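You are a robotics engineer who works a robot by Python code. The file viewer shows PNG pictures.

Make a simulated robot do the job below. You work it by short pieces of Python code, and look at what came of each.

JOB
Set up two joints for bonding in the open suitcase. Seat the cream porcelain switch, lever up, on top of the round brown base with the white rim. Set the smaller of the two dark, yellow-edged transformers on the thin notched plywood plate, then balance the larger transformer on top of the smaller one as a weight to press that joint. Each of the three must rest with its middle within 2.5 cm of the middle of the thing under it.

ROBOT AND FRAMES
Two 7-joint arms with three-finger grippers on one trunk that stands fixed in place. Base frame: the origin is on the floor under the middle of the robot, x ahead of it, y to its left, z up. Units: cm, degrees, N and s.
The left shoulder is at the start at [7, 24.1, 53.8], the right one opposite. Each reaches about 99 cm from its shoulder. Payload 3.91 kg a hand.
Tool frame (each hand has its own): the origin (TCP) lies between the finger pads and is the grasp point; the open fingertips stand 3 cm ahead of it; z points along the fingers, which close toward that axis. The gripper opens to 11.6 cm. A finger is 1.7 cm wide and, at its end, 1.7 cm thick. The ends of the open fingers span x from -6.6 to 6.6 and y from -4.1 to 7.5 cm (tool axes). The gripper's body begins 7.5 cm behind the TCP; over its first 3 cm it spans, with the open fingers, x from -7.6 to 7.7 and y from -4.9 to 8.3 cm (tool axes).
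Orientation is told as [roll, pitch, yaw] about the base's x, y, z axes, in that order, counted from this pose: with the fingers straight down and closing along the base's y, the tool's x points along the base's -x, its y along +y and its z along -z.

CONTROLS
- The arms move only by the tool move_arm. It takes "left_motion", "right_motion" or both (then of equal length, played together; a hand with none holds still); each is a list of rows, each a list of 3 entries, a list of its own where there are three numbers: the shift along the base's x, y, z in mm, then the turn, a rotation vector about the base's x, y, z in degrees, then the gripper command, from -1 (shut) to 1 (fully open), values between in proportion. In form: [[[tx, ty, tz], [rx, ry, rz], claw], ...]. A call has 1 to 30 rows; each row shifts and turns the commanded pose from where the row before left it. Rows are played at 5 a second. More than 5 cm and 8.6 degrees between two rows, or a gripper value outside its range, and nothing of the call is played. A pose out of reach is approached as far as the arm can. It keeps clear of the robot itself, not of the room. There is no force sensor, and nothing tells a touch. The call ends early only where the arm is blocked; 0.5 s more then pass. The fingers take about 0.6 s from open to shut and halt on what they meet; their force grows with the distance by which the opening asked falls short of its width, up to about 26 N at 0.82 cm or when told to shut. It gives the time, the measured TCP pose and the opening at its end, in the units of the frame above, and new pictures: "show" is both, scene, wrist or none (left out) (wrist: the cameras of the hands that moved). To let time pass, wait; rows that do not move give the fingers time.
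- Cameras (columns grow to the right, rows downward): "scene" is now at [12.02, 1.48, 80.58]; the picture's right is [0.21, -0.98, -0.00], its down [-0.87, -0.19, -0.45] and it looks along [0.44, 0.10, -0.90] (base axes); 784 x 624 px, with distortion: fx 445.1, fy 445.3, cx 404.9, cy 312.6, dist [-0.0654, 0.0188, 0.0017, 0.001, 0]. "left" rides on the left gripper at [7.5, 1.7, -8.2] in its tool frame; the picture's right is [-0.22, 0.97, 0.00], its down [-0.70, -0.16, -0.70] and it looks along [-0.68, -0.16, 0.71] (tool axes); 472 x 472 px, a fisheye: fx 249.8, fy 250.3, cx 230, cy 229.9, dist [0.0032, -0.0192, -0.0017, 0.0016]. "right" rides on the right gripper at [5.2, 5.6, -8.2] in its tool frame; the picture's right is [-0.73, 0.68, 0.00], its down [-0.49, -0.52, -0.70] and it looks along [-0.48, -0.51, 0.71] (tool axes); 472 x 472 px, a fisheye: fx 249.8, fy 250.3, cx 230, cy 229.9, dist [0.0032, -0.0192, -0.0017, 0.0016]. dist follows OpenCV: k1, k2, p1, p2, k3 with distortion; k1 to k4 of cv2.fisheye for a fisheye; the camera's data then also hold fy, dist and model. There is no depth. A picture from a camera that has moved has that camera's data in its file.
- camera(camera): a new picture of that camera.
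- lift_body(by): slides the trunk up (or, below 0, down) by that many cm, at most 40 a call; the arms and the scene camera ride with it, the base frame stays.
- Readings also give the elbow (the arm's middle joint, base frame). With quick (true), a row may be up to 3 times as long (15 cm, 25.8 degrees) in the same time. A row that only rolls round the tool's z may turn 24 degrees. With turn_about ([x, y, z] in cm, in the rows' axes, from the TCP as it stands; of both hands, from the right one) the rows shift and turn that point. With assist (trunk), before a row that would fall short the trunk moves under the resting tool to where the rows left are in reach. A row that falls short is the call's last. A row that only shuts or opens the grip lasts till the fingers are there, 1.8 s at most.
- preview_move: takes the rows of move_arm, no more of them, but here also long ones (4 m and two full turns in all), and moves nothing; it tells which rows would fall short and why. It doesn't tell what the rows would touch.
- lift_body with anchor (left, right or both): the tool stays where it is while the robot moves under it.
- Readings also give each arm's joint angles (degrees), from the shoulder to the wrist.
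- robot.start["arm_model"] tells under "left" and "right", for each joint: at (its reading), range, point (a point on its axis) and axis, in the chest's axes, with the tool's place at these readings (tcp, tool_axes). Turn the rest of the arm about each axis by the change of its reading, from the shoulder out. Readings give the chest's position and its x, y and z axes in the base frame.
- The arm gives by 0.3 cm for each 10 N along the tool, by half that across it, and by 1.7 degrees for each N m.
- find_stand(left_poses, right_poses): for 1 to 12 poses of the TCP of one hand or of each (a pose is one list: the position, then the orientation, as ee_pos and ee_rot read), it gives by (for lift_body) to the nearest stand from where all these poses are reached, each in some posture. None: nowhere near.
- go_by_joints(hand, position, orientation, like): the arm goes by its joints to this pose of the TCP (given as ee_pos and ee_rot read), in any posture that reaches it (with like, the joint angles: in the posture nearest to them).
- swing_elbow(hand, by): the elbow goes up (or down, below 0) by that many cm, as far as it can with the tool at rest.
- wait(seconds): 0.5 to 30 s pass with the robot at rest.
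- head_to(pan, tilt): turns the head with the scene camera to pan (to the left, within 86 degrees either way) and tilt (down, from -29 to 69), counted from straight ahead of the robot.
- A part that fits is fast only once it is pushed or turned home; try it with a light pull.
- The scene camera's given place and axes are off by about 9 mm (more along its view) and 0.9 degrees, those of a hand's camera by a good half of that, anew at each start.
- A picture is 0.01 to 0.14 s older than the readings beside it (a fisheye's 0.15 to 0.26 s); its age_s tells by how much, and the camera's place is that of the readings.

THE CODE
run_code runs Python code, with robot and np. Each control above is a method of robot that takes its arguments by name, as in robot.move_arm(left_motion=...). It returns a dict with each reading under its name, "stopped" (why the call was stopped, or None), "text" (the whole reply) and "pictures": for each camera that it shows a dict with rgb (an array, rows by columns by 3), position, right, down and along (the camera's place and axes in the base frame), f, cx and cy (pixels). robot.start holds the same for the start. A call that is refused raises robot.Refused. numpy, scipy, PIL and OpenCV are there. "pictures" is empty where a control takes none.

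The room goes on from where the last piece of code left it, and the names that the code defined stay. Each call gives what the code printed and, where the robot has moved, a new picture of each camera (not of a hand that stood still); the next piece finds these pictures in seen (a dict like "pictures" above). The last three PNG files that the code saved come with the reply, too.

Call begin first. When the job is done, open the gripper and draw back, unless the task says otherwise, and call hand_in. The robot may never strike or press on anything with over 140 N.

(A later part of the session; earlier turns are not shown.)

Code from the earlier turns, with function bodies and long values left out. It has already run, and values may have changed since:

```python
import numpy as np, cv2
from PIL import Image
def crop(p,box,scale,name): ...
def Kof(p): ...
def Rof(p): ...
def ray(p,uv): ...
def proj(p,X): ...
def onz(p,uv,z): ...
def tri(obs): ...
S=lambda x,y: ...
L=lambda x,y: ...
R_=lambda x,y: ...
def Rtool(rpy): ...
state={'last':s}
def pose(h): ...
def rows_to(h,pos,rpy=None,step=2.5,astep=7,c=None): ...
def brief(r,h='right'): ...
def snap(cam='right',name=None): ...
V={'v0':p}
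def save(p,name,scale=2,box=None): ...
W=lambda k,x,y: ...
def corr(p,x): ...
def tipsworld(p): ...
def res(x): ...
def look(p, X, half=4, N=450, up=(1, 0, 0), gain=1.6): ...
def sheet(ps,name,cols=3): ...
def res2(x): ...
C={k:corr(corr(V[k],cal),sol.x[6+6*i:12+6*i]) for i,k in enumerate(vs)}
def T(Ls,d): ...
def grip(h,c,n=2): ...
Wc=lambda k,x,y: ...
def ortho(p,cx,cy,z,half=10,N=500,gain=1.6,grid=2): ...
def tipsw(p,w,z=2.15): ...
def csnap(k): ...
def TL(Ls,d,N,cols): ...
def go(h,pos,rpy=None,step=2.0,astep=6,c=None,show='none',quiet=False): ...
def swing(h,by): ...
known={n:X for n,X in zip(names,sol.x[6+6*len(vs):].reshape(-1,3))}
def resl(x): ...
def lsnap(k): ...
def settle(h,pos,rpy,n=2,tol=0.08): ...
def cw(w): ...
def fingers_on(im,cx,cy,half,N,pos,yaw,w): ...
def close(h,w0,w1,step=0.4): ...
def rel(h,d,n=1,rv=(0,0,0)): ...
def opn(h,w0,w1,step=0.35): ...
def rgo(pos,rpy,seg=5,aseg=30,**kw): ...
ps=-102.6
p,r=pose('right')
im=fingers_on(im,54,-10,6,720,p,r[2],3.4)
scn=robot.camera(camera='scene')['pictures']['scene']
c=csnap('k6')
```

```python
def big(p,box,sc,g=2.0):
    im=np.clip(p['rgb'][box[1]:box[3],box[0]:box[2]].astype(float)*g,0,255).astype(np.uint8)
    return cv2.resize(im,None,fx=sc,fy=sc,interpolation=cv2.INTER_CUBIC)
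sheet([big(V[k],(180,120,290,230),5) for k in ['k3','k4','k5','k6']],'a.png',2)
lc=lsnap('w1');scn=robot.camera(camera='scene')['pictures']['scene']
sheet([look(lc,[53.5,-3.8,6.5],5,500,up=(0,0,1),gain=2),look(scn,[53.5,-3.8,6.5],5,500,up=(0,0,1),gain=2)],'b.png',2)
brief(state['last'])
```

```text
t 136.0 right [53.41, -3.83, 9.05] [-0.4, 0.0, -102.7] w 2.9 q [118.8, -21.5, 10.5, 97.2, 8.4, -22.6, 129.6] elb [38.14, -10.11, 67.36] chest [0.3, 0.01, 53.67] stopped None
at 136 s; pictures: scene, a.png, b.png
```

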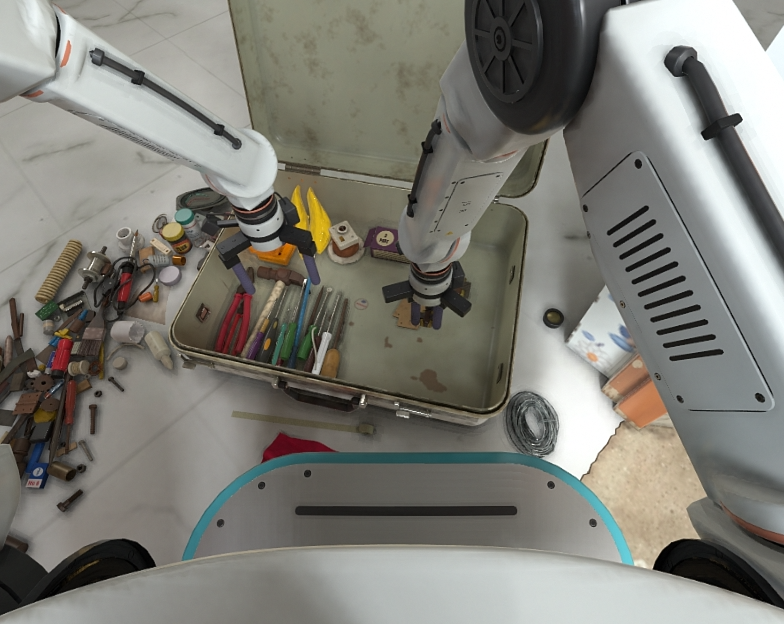

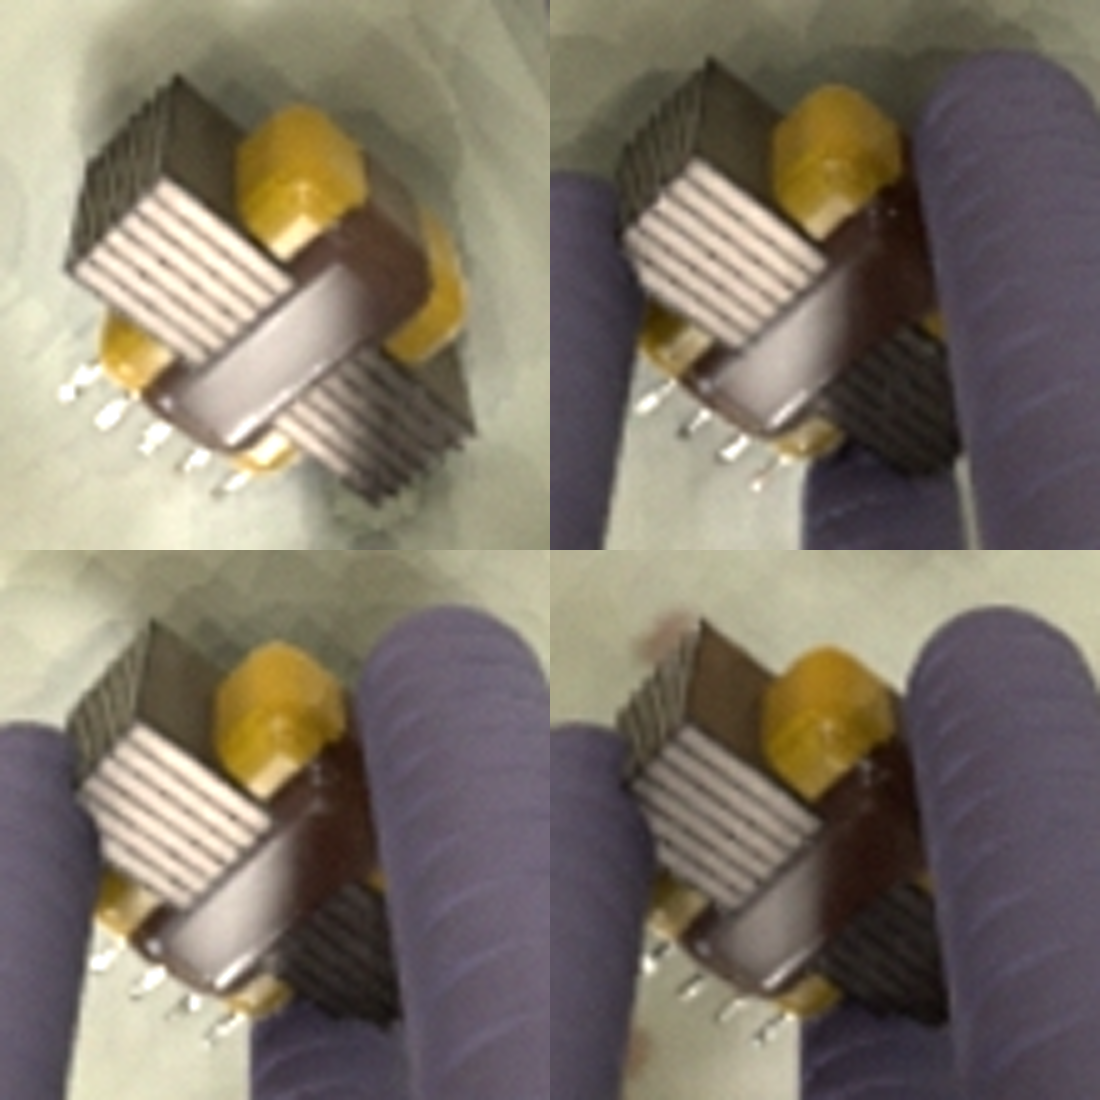

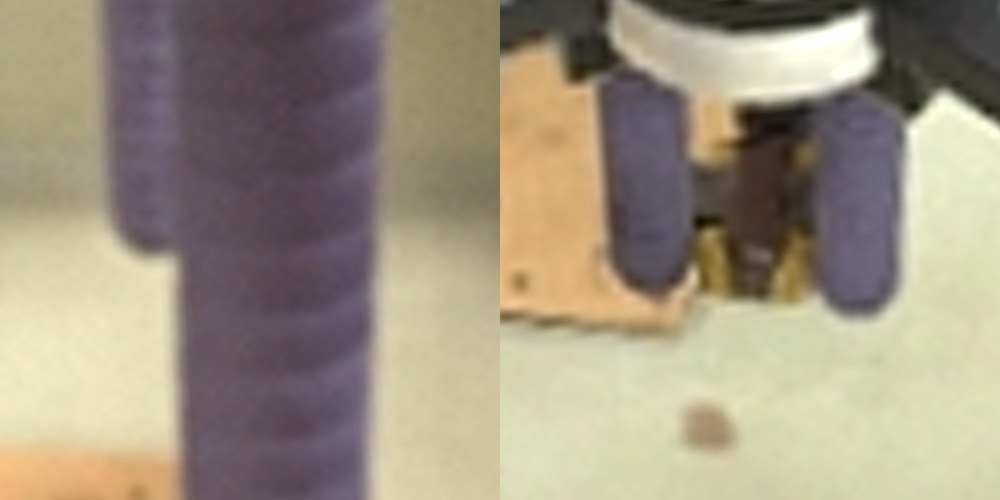

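```python
rgo([58.05,-1.5,8.0],[0,0,ps],step=1.2)
go('right',[58.05,-1.5,5.2],[0,0,ps],step=0.6);state['last']=robot.wait(seconds=0.5);brief(state['last'])
c=csnap('k7');save(c,'a.png')
lc=lsnap('w2');scn=robot.camera(camera='scene')['pictures']['scene']
sheet([look(lc,[58,-1.5,2.5],6,500,up=(0,0,1),gain=1.6),look(scn,[58,-1.5,2.5],6,500,up=(0,0,1),gain=1.6)],'b.png',2)
```

```text
t 138.0 right [57.86, -1.31, 7.87] [0.3, -0.2, -102.6] w 2.9 q [112.8, -19.4, 12.4, 85.6, -2.6, -29.9, 141.9] elb [40.09, -11.18, 64.47] chest [0.34, 0.02, 53.64] stopped None
t 139.4 right [58.17, -1.59, 5.14] [0.3, -0.2, -102.6] w 2.9 q [108.8, -19.7, 10.7, 82.7, -2.8, -28.8, 141.1] elb [40.84, -10.96, 61.81] chest [0.34, 0.02, 53.64] stopped None
t 139.9 right [58.09, -1.54, 5.23] [0.3, -0.2, -102.6] w 2.9 q [108.7, -19.8, 10.7, 82.6, -2.7, -28.8, 141.1] elb [40.84, -10.96, 61.81] chest [0.34, 0.02, 53.64] stopped None
at 141 s; pictures: scene, right, a.png, b.png
```

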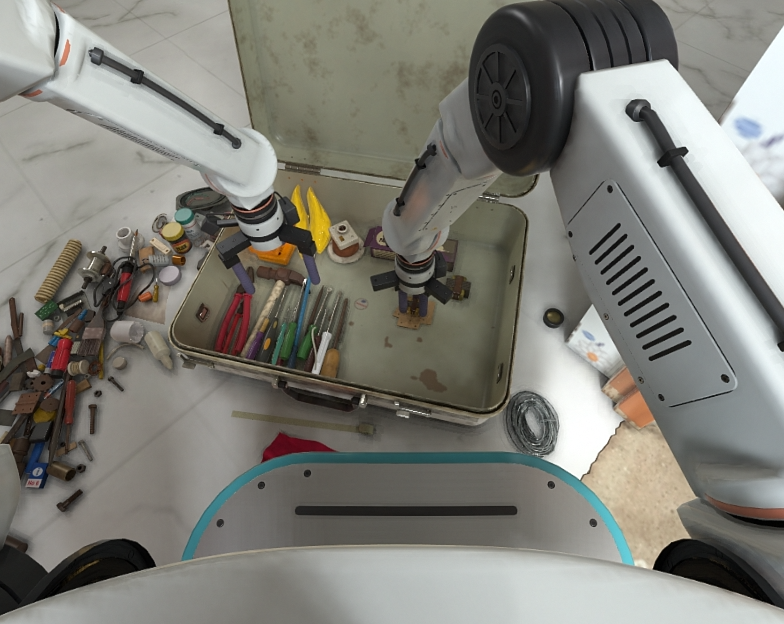

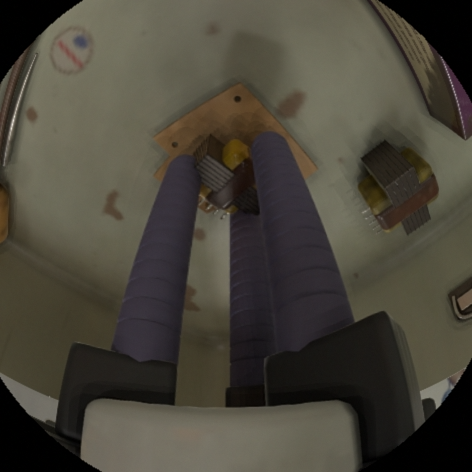

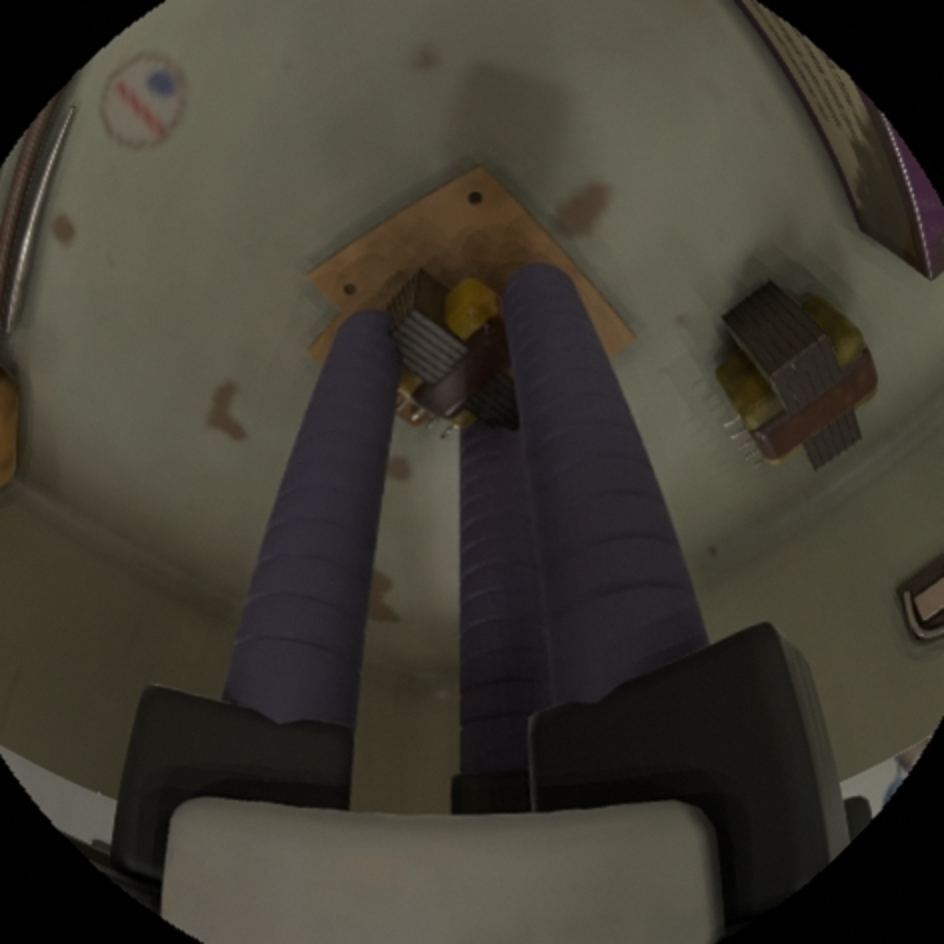

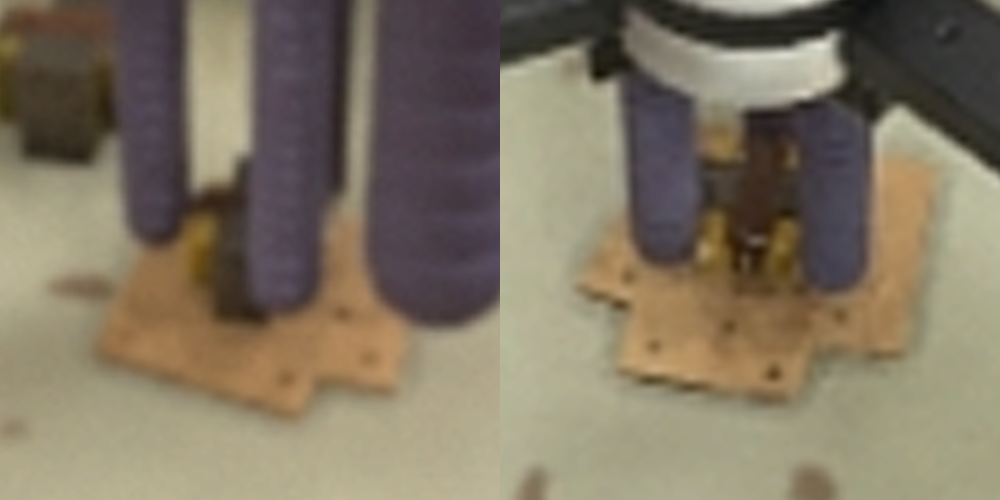

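```python
rel('right',[0,0,-0.75],4)
c=csnap('k8')
opn('right',2.2,6.2)
c=csnap('k9')
sheet([big(V[k],(150,70,330,250),3) for k in ['k7','k8','k9']],'a.png',3)
```

```text
t 142.4 right [58.25, -1.51, 4.54] [0.3, -0.2, -102.6] w 2.9 q [107.8, -20.0, 10.3, 81.8, -2.7, -28.6, 141.0] elb [40.77, -11.06, 61.31] chest [0.33, 0.02, 53.64] stopped None
t 150.8 right [58.28, -1.51, 4.54] [-0.2, -0.1, -102.5] w 6.04 q [107.5, -19.5, 10.5, 81.4, -2.4, -29.6, 140.7] elb [41.07, -11.14, 60.98] chest [0.34, 0.02, 53.64] stopped None
at 151 s; pictures: scene, right, a.png
```

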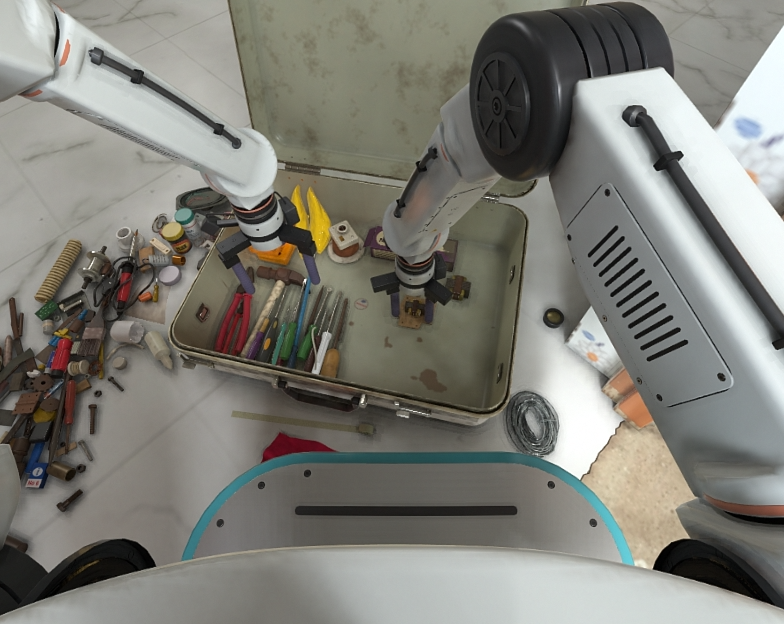

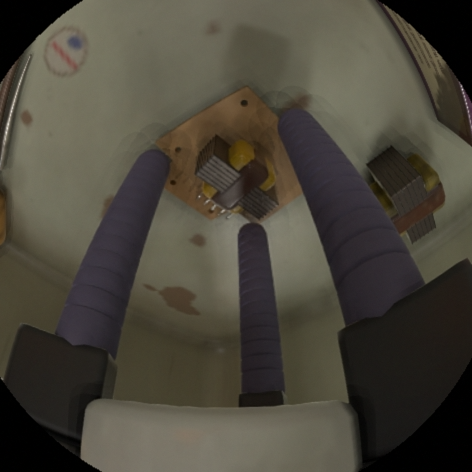

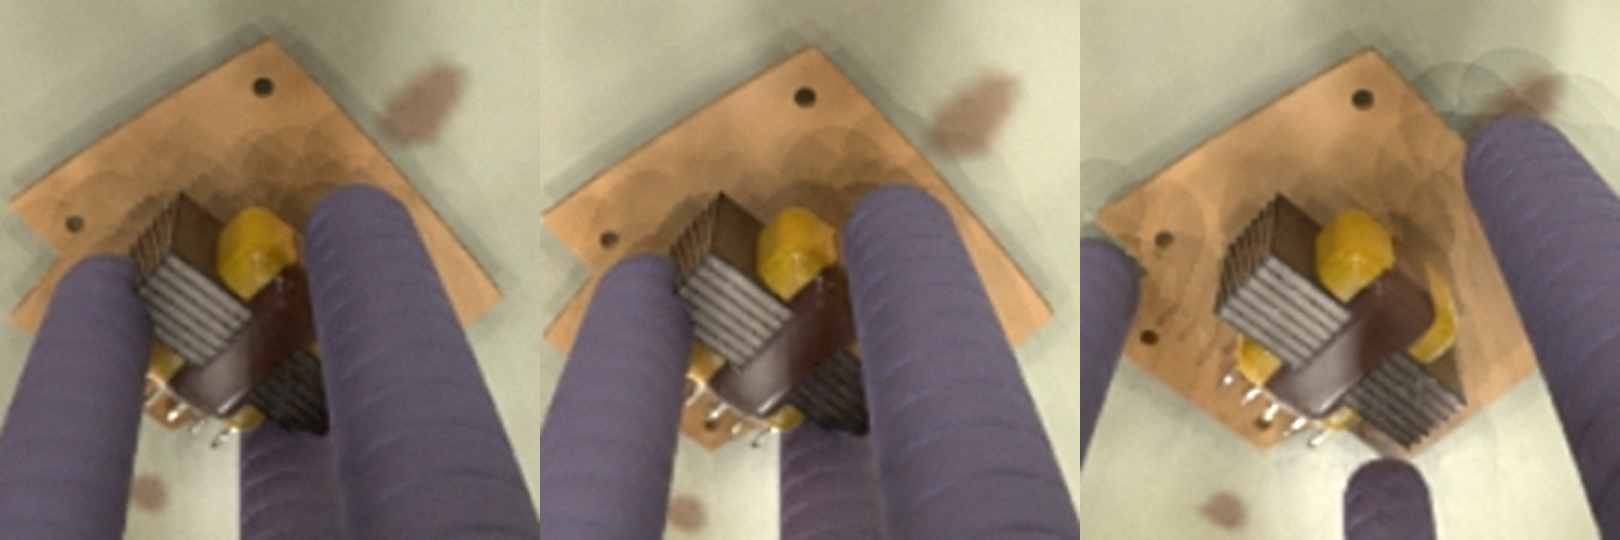

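```python
go('right',[58.25,-1.5,9.0],[0,0,ps],step=0.9);c1=csnap('m1')
rgo([54,-5.5,10],[0,0,ps],c=cw(7.6));c2=csnap('m2')
rgo([62.7,-10.6,10],[0,0,ps]);c3=csnap('m3')
sheet([ortho(c1,58.3,-1.5,3.2,4,560,1.8,1),ortho(c2,58.3,-1.5,3.2,4,560,1.8,1),ortho(c2,62.9,-10.7,3.85,4,560,1.8,1),ortho(c3,62.9,-10.7,3.85,4,560,1.8,1)],'a.png',2)
p,r=pose('right')
im=ortho(c3,64,-10.7,3.85,7,700,1.8,1);im=fingers_on(im,64,-10.7,7,700,p,r[2],7.6);im=fingers_on(im,64,-10.7,7,700,p,r[2],4.7)
Image.fromarray(im).save('b.png')
```

```text
t 152.7 right [58.14, -1.51, 8.79] [0.3, 0.0, -102.5] w 6.04 q [114.2, -19.3, 12.3, 86.3, -0.9, -30.4, 140.5] elb [39.72, -10.85, 65.09] chest [0.33, 0.02, 53.64] stopped None
t 154.8 right [54.02, -5.5, 9.98] [-0.3, 0.3, -102.5] w 7.53 q [119.2, -15.1, 13.3, 98.4, -5.8, -23.3, 139.0] elb [39.43, -13.81, 68.34] chest [0.33, 0.02, 53.62] stopped None
t 157.9 right [62.8, -10.61, 10.08] [0.2, -0.1, -102.6] w 7.53 q [113.3, -8.2, 10.0, 84.3, -4.2, -33.7, 133.9] elb [41.9, -18.29, 65.35] chest [0.34, -0.0, 53.62] stopped None
at 158 s; pictures: scene, right, a.png, b.png
```

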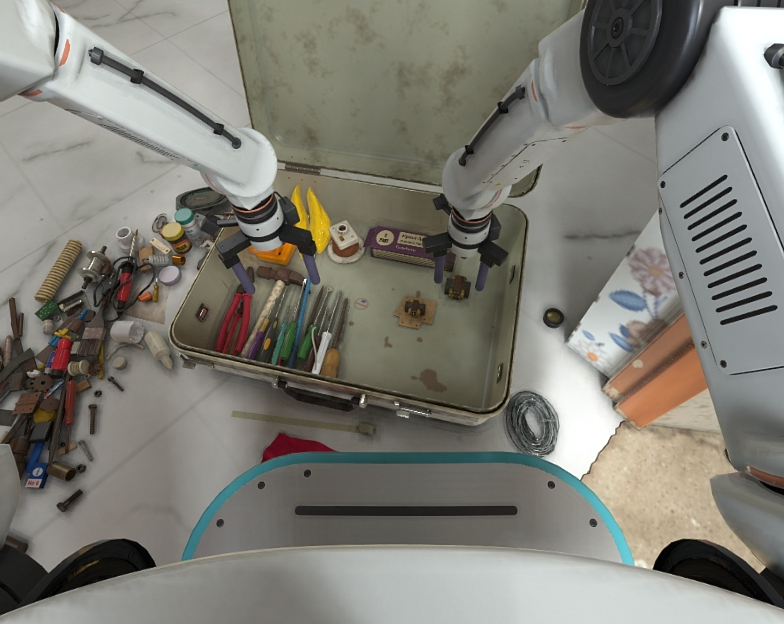

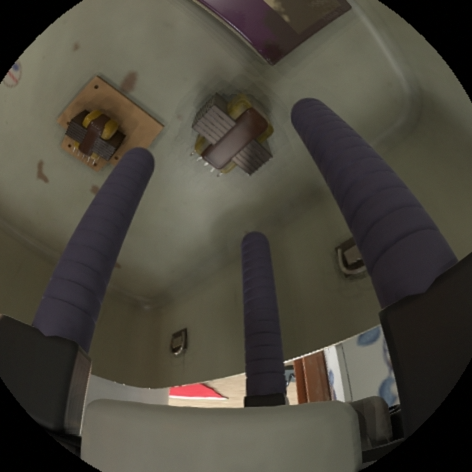

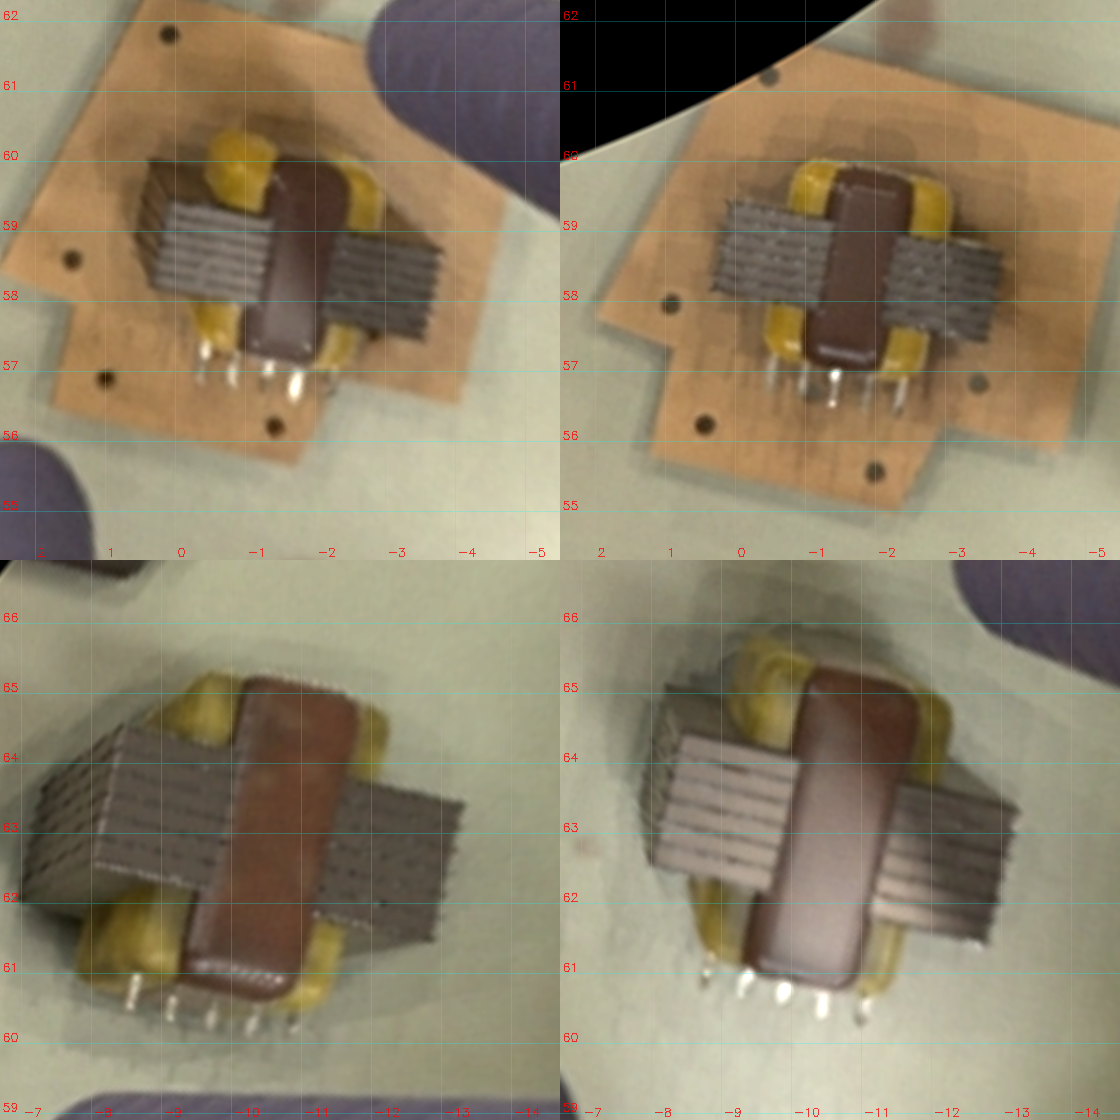

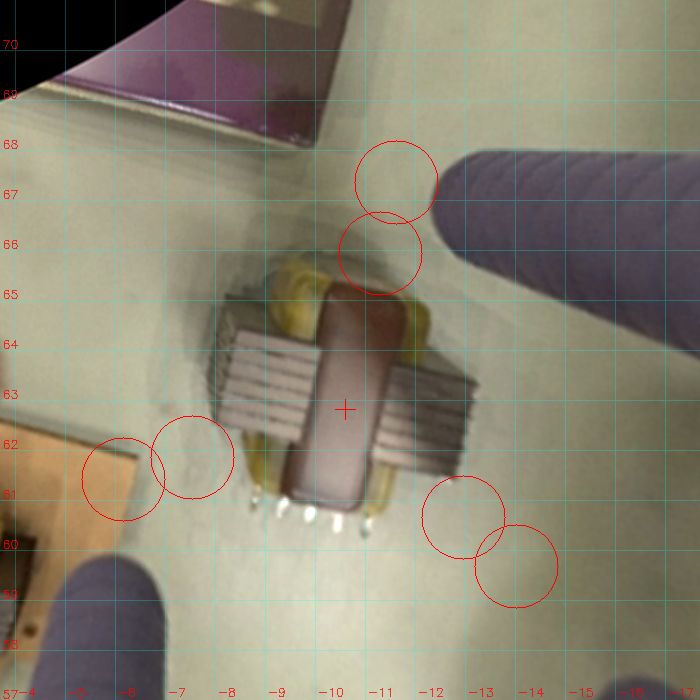

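```python
go('right',[62.72,-10.62,7.5],[0,0,ps],step=0.8,c=cw(7.0))
c=csnap('n0');p,r=pose('right');brief(state['last'])
im=ortho(c,64,-10.7,3.85,7,700,1.8,1);im=fingers_on(im,64,-10.7,7,700,p,r[2],7.0);im=fingers_on(im,64,-10.7,7,700,p,r[2],4.7)
Image.fromarray(im).save('a.png')
```

```text
t 159.5 right [62.73, -10.49, 7.54] [-0.4, 0.2, -102.6] w 6.97 q [109.7, -8.3, 9.6, 81.5, -3.9, -33.3, 133.1] elb [42.67, -18.57, 63.04] chest [0.35, -0.0, 53.62] stopped None
t 160.0 right [62.71, -10.49, 7.56] [-0.4, 0.2, -102.6] w 6.97 q [109.8, -8.3, 9.6, 81.6, -4.0, -33.3, 133.1] elb [42.67, -18.57, 63.04] chest [0.35, -0.0, 53.62] stopped None
at 160 s; pictures: scene, right, a.png
```

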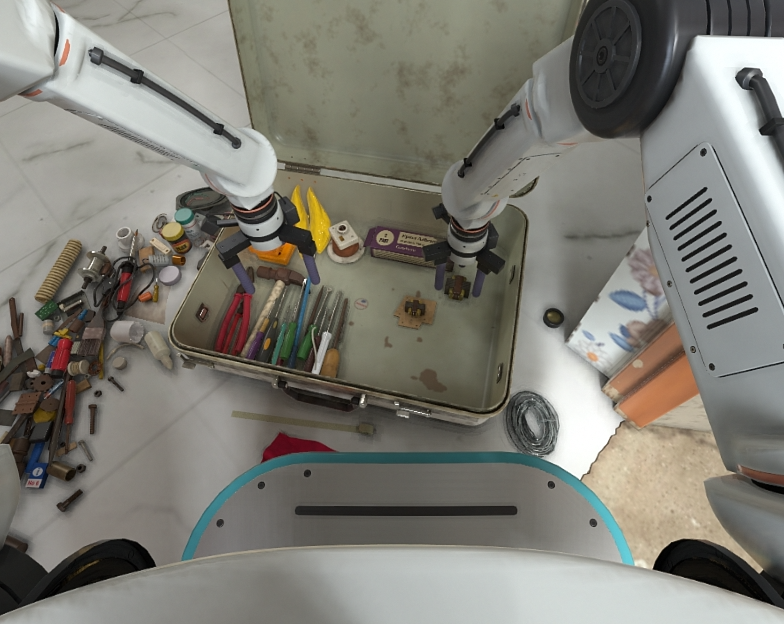

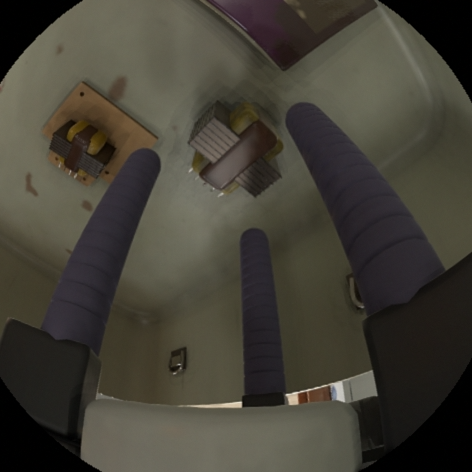

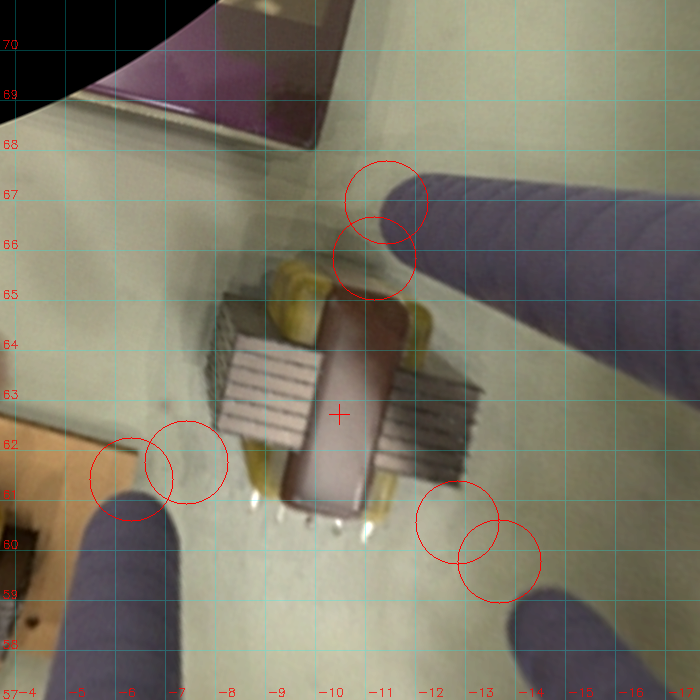

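```python
go('right',[62.7,-10.62,4.35],[0,0,ps],step=0.7);c=csnap('n1');brief(state['last'])
close('right',7.0,3.8)
c=csnap('n2');zpick=pose('right')[0].copy()
rel('right',[0,0,1.2],3);c=csnap('n3')
state['last']=robot.wait(seconds=2);c=csnap('n4');brief(state['last'])
sheet([big(V[k],(160,100,310,250),4) for k in ['n1','n2','n3','n4']],'a.png',2)
```

```text
t 161.4 right [62.48, -10.66, 4.37] [0.0, -0.3, -102.6] w 6.97 q [105.6, -9.5, 8.0, 78.7, -4.2, -31.5, 132.7] elb [43.13, -17.65, 60.18] chest [0.34, -0.0, 53.62] stopped None
t 161.9 right [62.48, -10.65, 4.37] [0.1, -0.3, -102.6] w 6.97 q [105.6, -9.5, 8.0, 78.7, -4.2, -31.4, 132.7] elb [43.21, -17.21, 60.58] chest [0.35, -0.0, 53.62] stopped None
t 165.0 right [62.66, -10.79, 4.35] [0.1, 0.1, -102.6] w 4.78 q [105.5, -9.2, 8.1, 78.7, -4.2, -31.1, 132.4] elb [42.94, -17.86, 60.26] chest [0.35, -0.0, 53.62] stopped None
t 167.2 right [62.53, -10.74, 5.63] [0.0, 0.0, -102.6] w 4.78 q [107.2, -8.8, 8.9, 80.0, -5.1, -31.6, 133.3] elb [42.77, -18.01, 61.43] chest [0.36, 0.17, 53.76] stopped None
t 170.4 right [62.53, -10.74, 5.63] [0.0, 0.0, -102.6] w 4.78 q [107.2, -8.8, 8.9, 80.0, -5.1, -31.6, 133.3] elb [42.77, -18.01, 61.43] chest [0.36, 0.17, 53.76] stopped None
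at 170 s; pictures: scene, right, a.png
```

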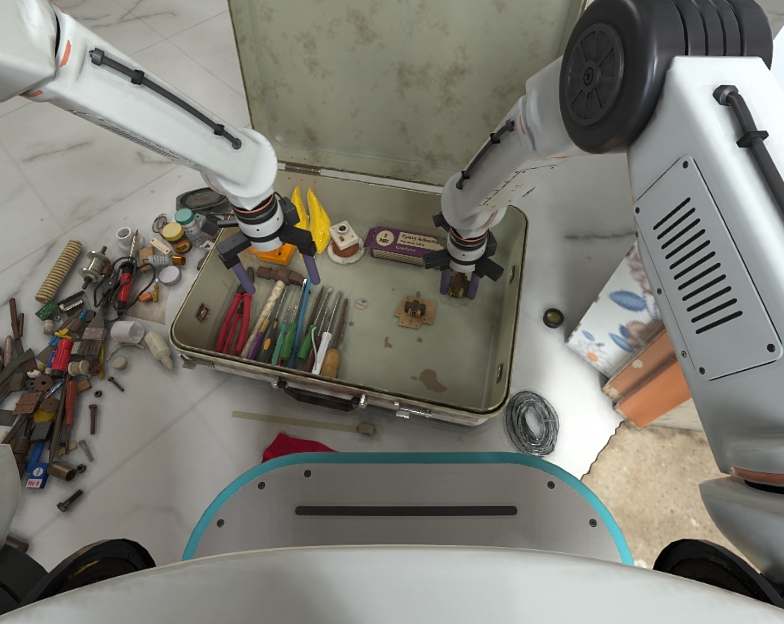

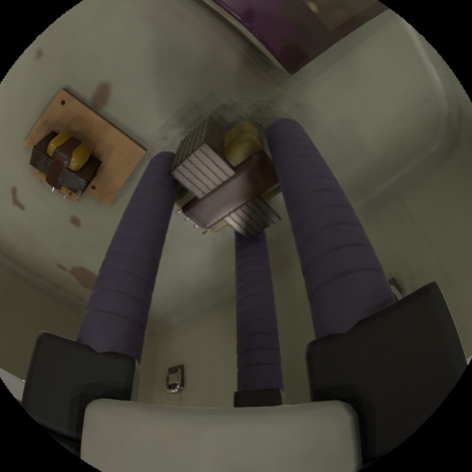

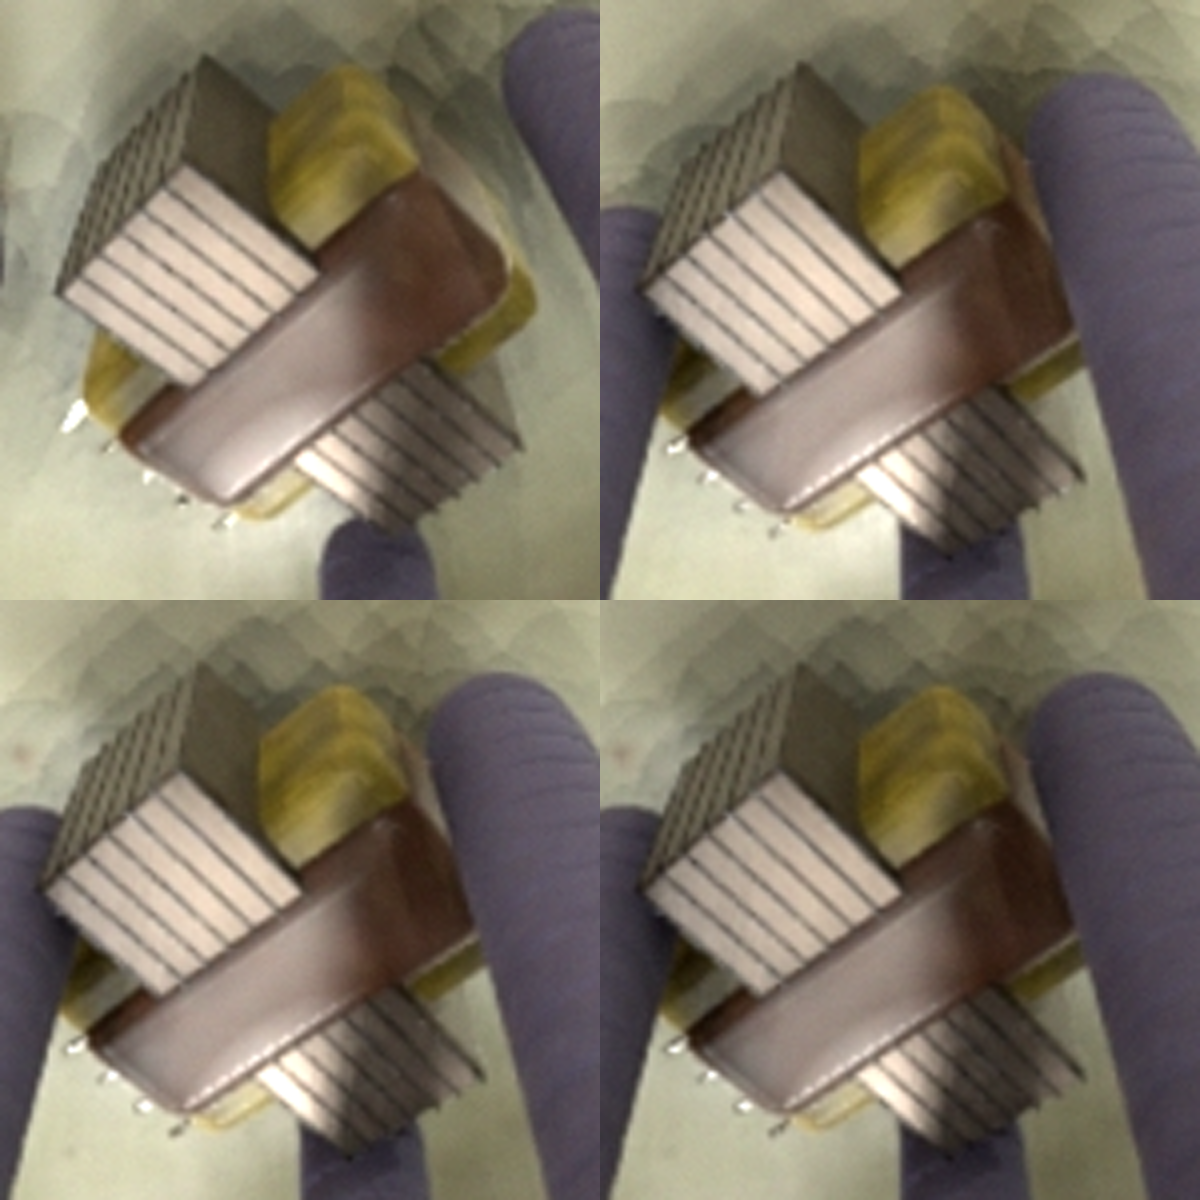

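```python
def px(x,y,ox,oy,sc,box): return (box[0]+(x-ox+.5)/sc-.5,box[1]+(y-oy+.5)/sc-.5)
cs=np.array([onz(C['n2'],px(x,y,600,0,4,(160,100)),3.85) for x,y in [(783,170),(642,292),(1086,478),(950,560)]])
print(cs.round(2));cen=cs.mean(0);ax=(cs[0]+cs[1]-cs[2]-cs[3])/2
yawb=np.degrees(np.arctan2(-ax[0],ax[1]));print('centre',cen,'len',np.linalg.norm(ax),'yaw',yawb,'tcp',V['n2']['tcp'])
t,r=V['n2']['tcp'];offb=Rtool(r).T@(cen-t);print('offset in tool',offb,'dyaw',yawb-r[2])
bot=onz(C['n2'],px(803,61,600,0,4,(160,100)),0.78);print('bottom LF',bot)
go('right',[62.5,-10.6,10.5],[0,0,ps],step=1.0)
rgo([55.5,-6.5,10.2],[0,0,ps],step=1.2);c=csnap('m4')
sheet([ortho(C['m4'],58.3,-1.5,3.2,4,560,1.8,1),ortho(C['n2'],62.9,-10.7,3.85,4,560,1.8,1)],'a.png',2)
```

```text
[[ 64.43  -8.34   3.85]
 [ 62.58  -7.71   3.85]
 [ 62.83 -13.07   3.85]
 [ 60.9  -12.45   3.85]]
centre [ 62.68789183 -10.39323623   3.85      ] len 5.010821538154929 yaw -19.082325082594284 tcp (array([ 62.68, -10.78,   4.35]), array([ 1.000e-01,  0.000e+00, -1.026e+02]))
offset in tool [ 0.3791708  -0.07754068  0.49986543] dyaw 83.51767491740571
bottom LF [64.50167249 -8.29780642  0.78      ]
t 173.8 right [62.59, -10.55, 10.48] [0.1, 0.0, -102.6] w 4.78 q [113.7, -8.5, 9.9, 84.6, -3.2, -33.9, 133.3] elb [41.84, -18.28, 65.44] chest [0.35, 0.17, 53.76] stopped None
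t 176.4 right [55.62, -6.48, 10.15] [0.1, 0.0, -102.6] w 4.78 q [118.6, -14.9, 11.8, 96.2, -3.5, -24.7, 136.5] elb [39.62, -14.14, 67.99] chest [0.28, 0.09, 53.73] stopped None
at 177 s; pictures: scene, right, a.png
```

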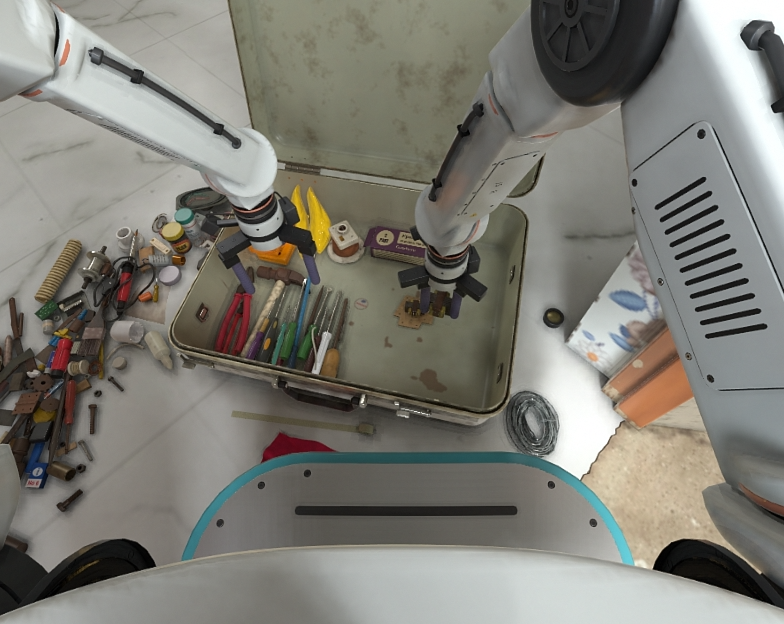

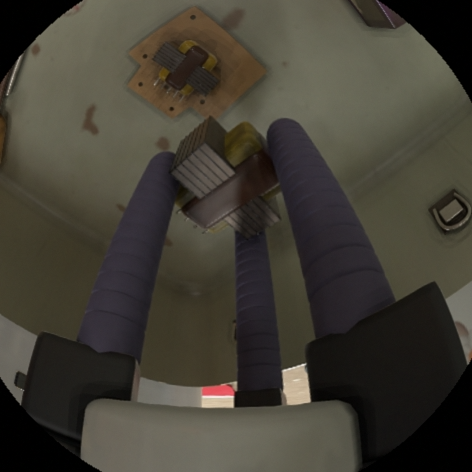

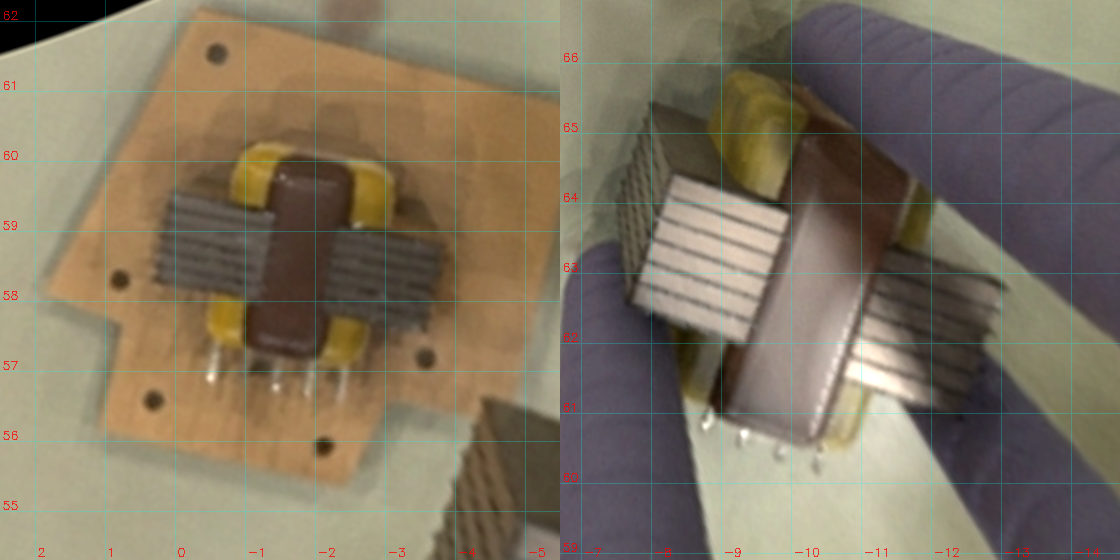

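```python
ps2=-94.5;TB=np.array([58.55,-2.13])
rgo([*TB,9.6],[0,0,ps2],step=1.0)
go('right',[*TB,7.6],[0,0,ps2],step=0.5);settle('right',[*TB,7.6],[0,0,ps2],n=2,tol=0.1)
c=csnap('q1')
lc=lsnap('w3');scn=robot.camera(camera='scene')['pictures']['scene']
sheet([look(lc,[58.5,-1.75,3.5],5,500,up=(0,0,1),gain=1.8),look(scn,[58.5,-1.75,3.5],5,500,up=(0,0,1),gain=1.8),big(c,(160,90,285,215),4)],'b.png',3)
```

```text
t 181.3 right [58.65, -2.3, 9.73] [-0.1, 0.2, -94.4] w 4.78 q [114.5, -16.1, 14.2, 86.6, -5.5, -31.8, 135.2] elb [40.39, -13.06, 65.93] chest [0.34, 0.01, 53.69] stopped None
t 182.7 right [58.3, -2.09, 7.57] [-0.1, 0.2, -94.4] w 4.78 q [111.7, -17.0, 13.1, 84.9, -5.6, -30.4, 134.7] elb [40.81, -12.34, 64.01] chest [0.34, 0.01, 53.69] stopped None
t 185.0 right [58.47, -2.28, 7.7] [0.2, 0.0, -94.5] w 4.78 q [111.8, -17.2, 12.9, 84.9, -5.6, -30.3, 134.8] elb [41.02, -12.24, 63.76] chest [0.34, 0.01, 53.69] stopped None
at 186 s; pictures: scene, right, b.png
```

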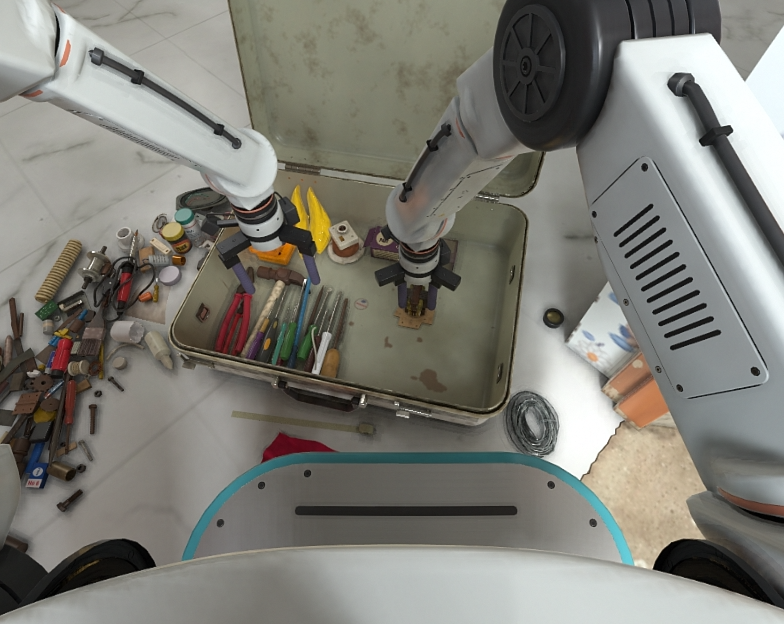

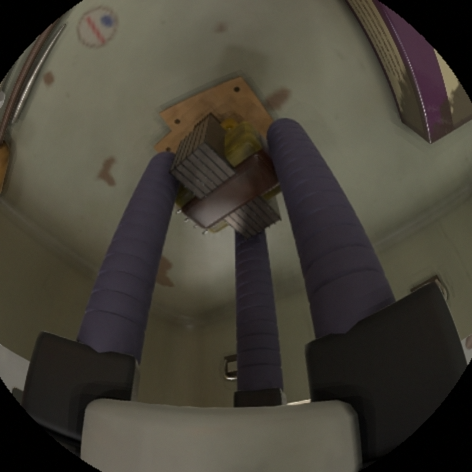

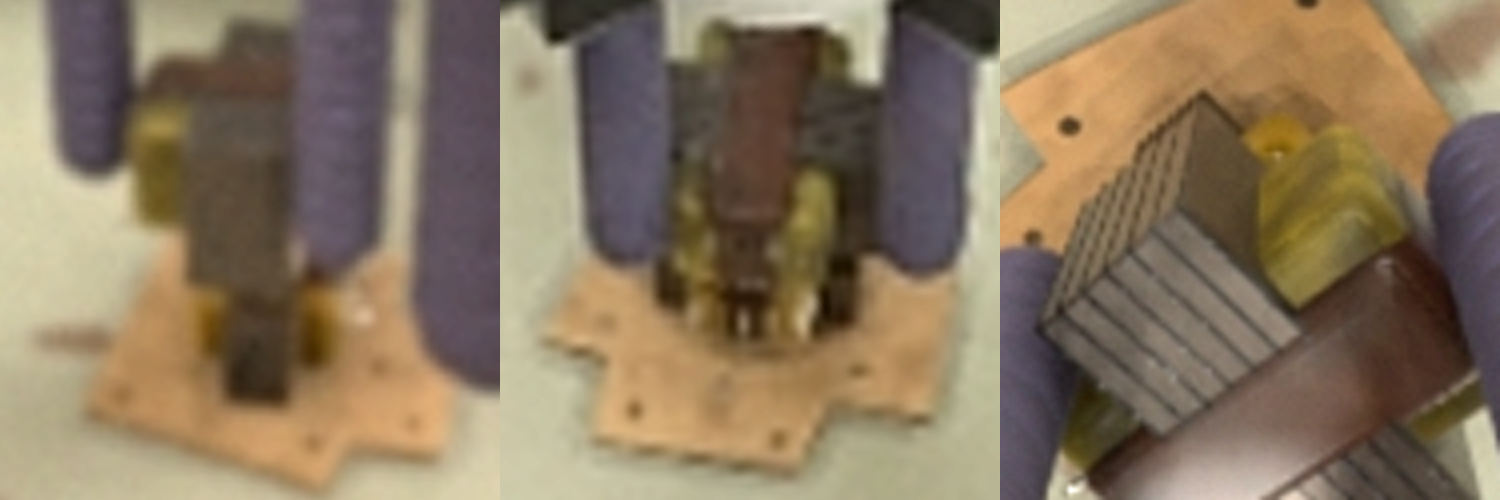

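```python
def boxpts(c,yaw,L,Wd,z0,z1):
    a=np.radians(yaw);u=np.array([-np.sin(a),np.cos(a),0]);v=np.array([np.cos(a),np.sin(a),0])
    return np.array([np.array([c[0],c[1],z])+su*L/2*u+sv*Wd/2*v for z in(z0,z1) for su,sv in[(1,1),(1,-1),(-1,-1),(-1,1)]])
E=[(0,1),(1,2),(2,3),(3,0),(4,5),(5,6),(6,7),(7,4),(0,4),(1,5),(2,6),(3,7)]
def draw(lk,P,col):
    uv=proj(lk,P)
    for a,b in E: cv2.line(lk['rgb'],tuple(np.round(uv[a]).astype(int).tolist()),tuple(np.round(uv[b]).astype(int).tolist()),col,1,cv2.LINE_AA)
def bigpose():
    t,r=pose('right');c=t+Rtool(r)@offb;return c,r[2]+83.5
cb,yb=bigpose();print(cb,yb)
outs=[]
for cam,up in[(lc,(0,0,1)),(scn,(0,0,1)),(c,(0,0,1))]:
    lk=look(cam,[58.5,-1.75,3.8],4.5,600,up=up,gain=1.8);raw=lk['rgb'].copy()
    draw(lk,boxpts((58.5,-1.75),-11,4.0,1.27,1.05,3.2),(0,255,0));draw(lk,boxpts(cb,yb,5.0,2.0,cb[2]-3.08,cb[2]),(255,0,0))
    for n in ['h1','h2','h3','h4','h5','h6']:
        cv2.circle(lk['rgb'],tuple(np.round(proj(lk,known[n]+[0.06,0.22,0])[0]).astype(int).tolist()),4,(0,0,255),1)
    outs.append((lk['rgb'],raw))
sheet([o[0] for o in outs]+[o[1] for o in outs],'a.png',3)
```

```text
[58.42331761 -1.90598274  7.2       ] -11.0
at 186 s; pictures: a.png
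```

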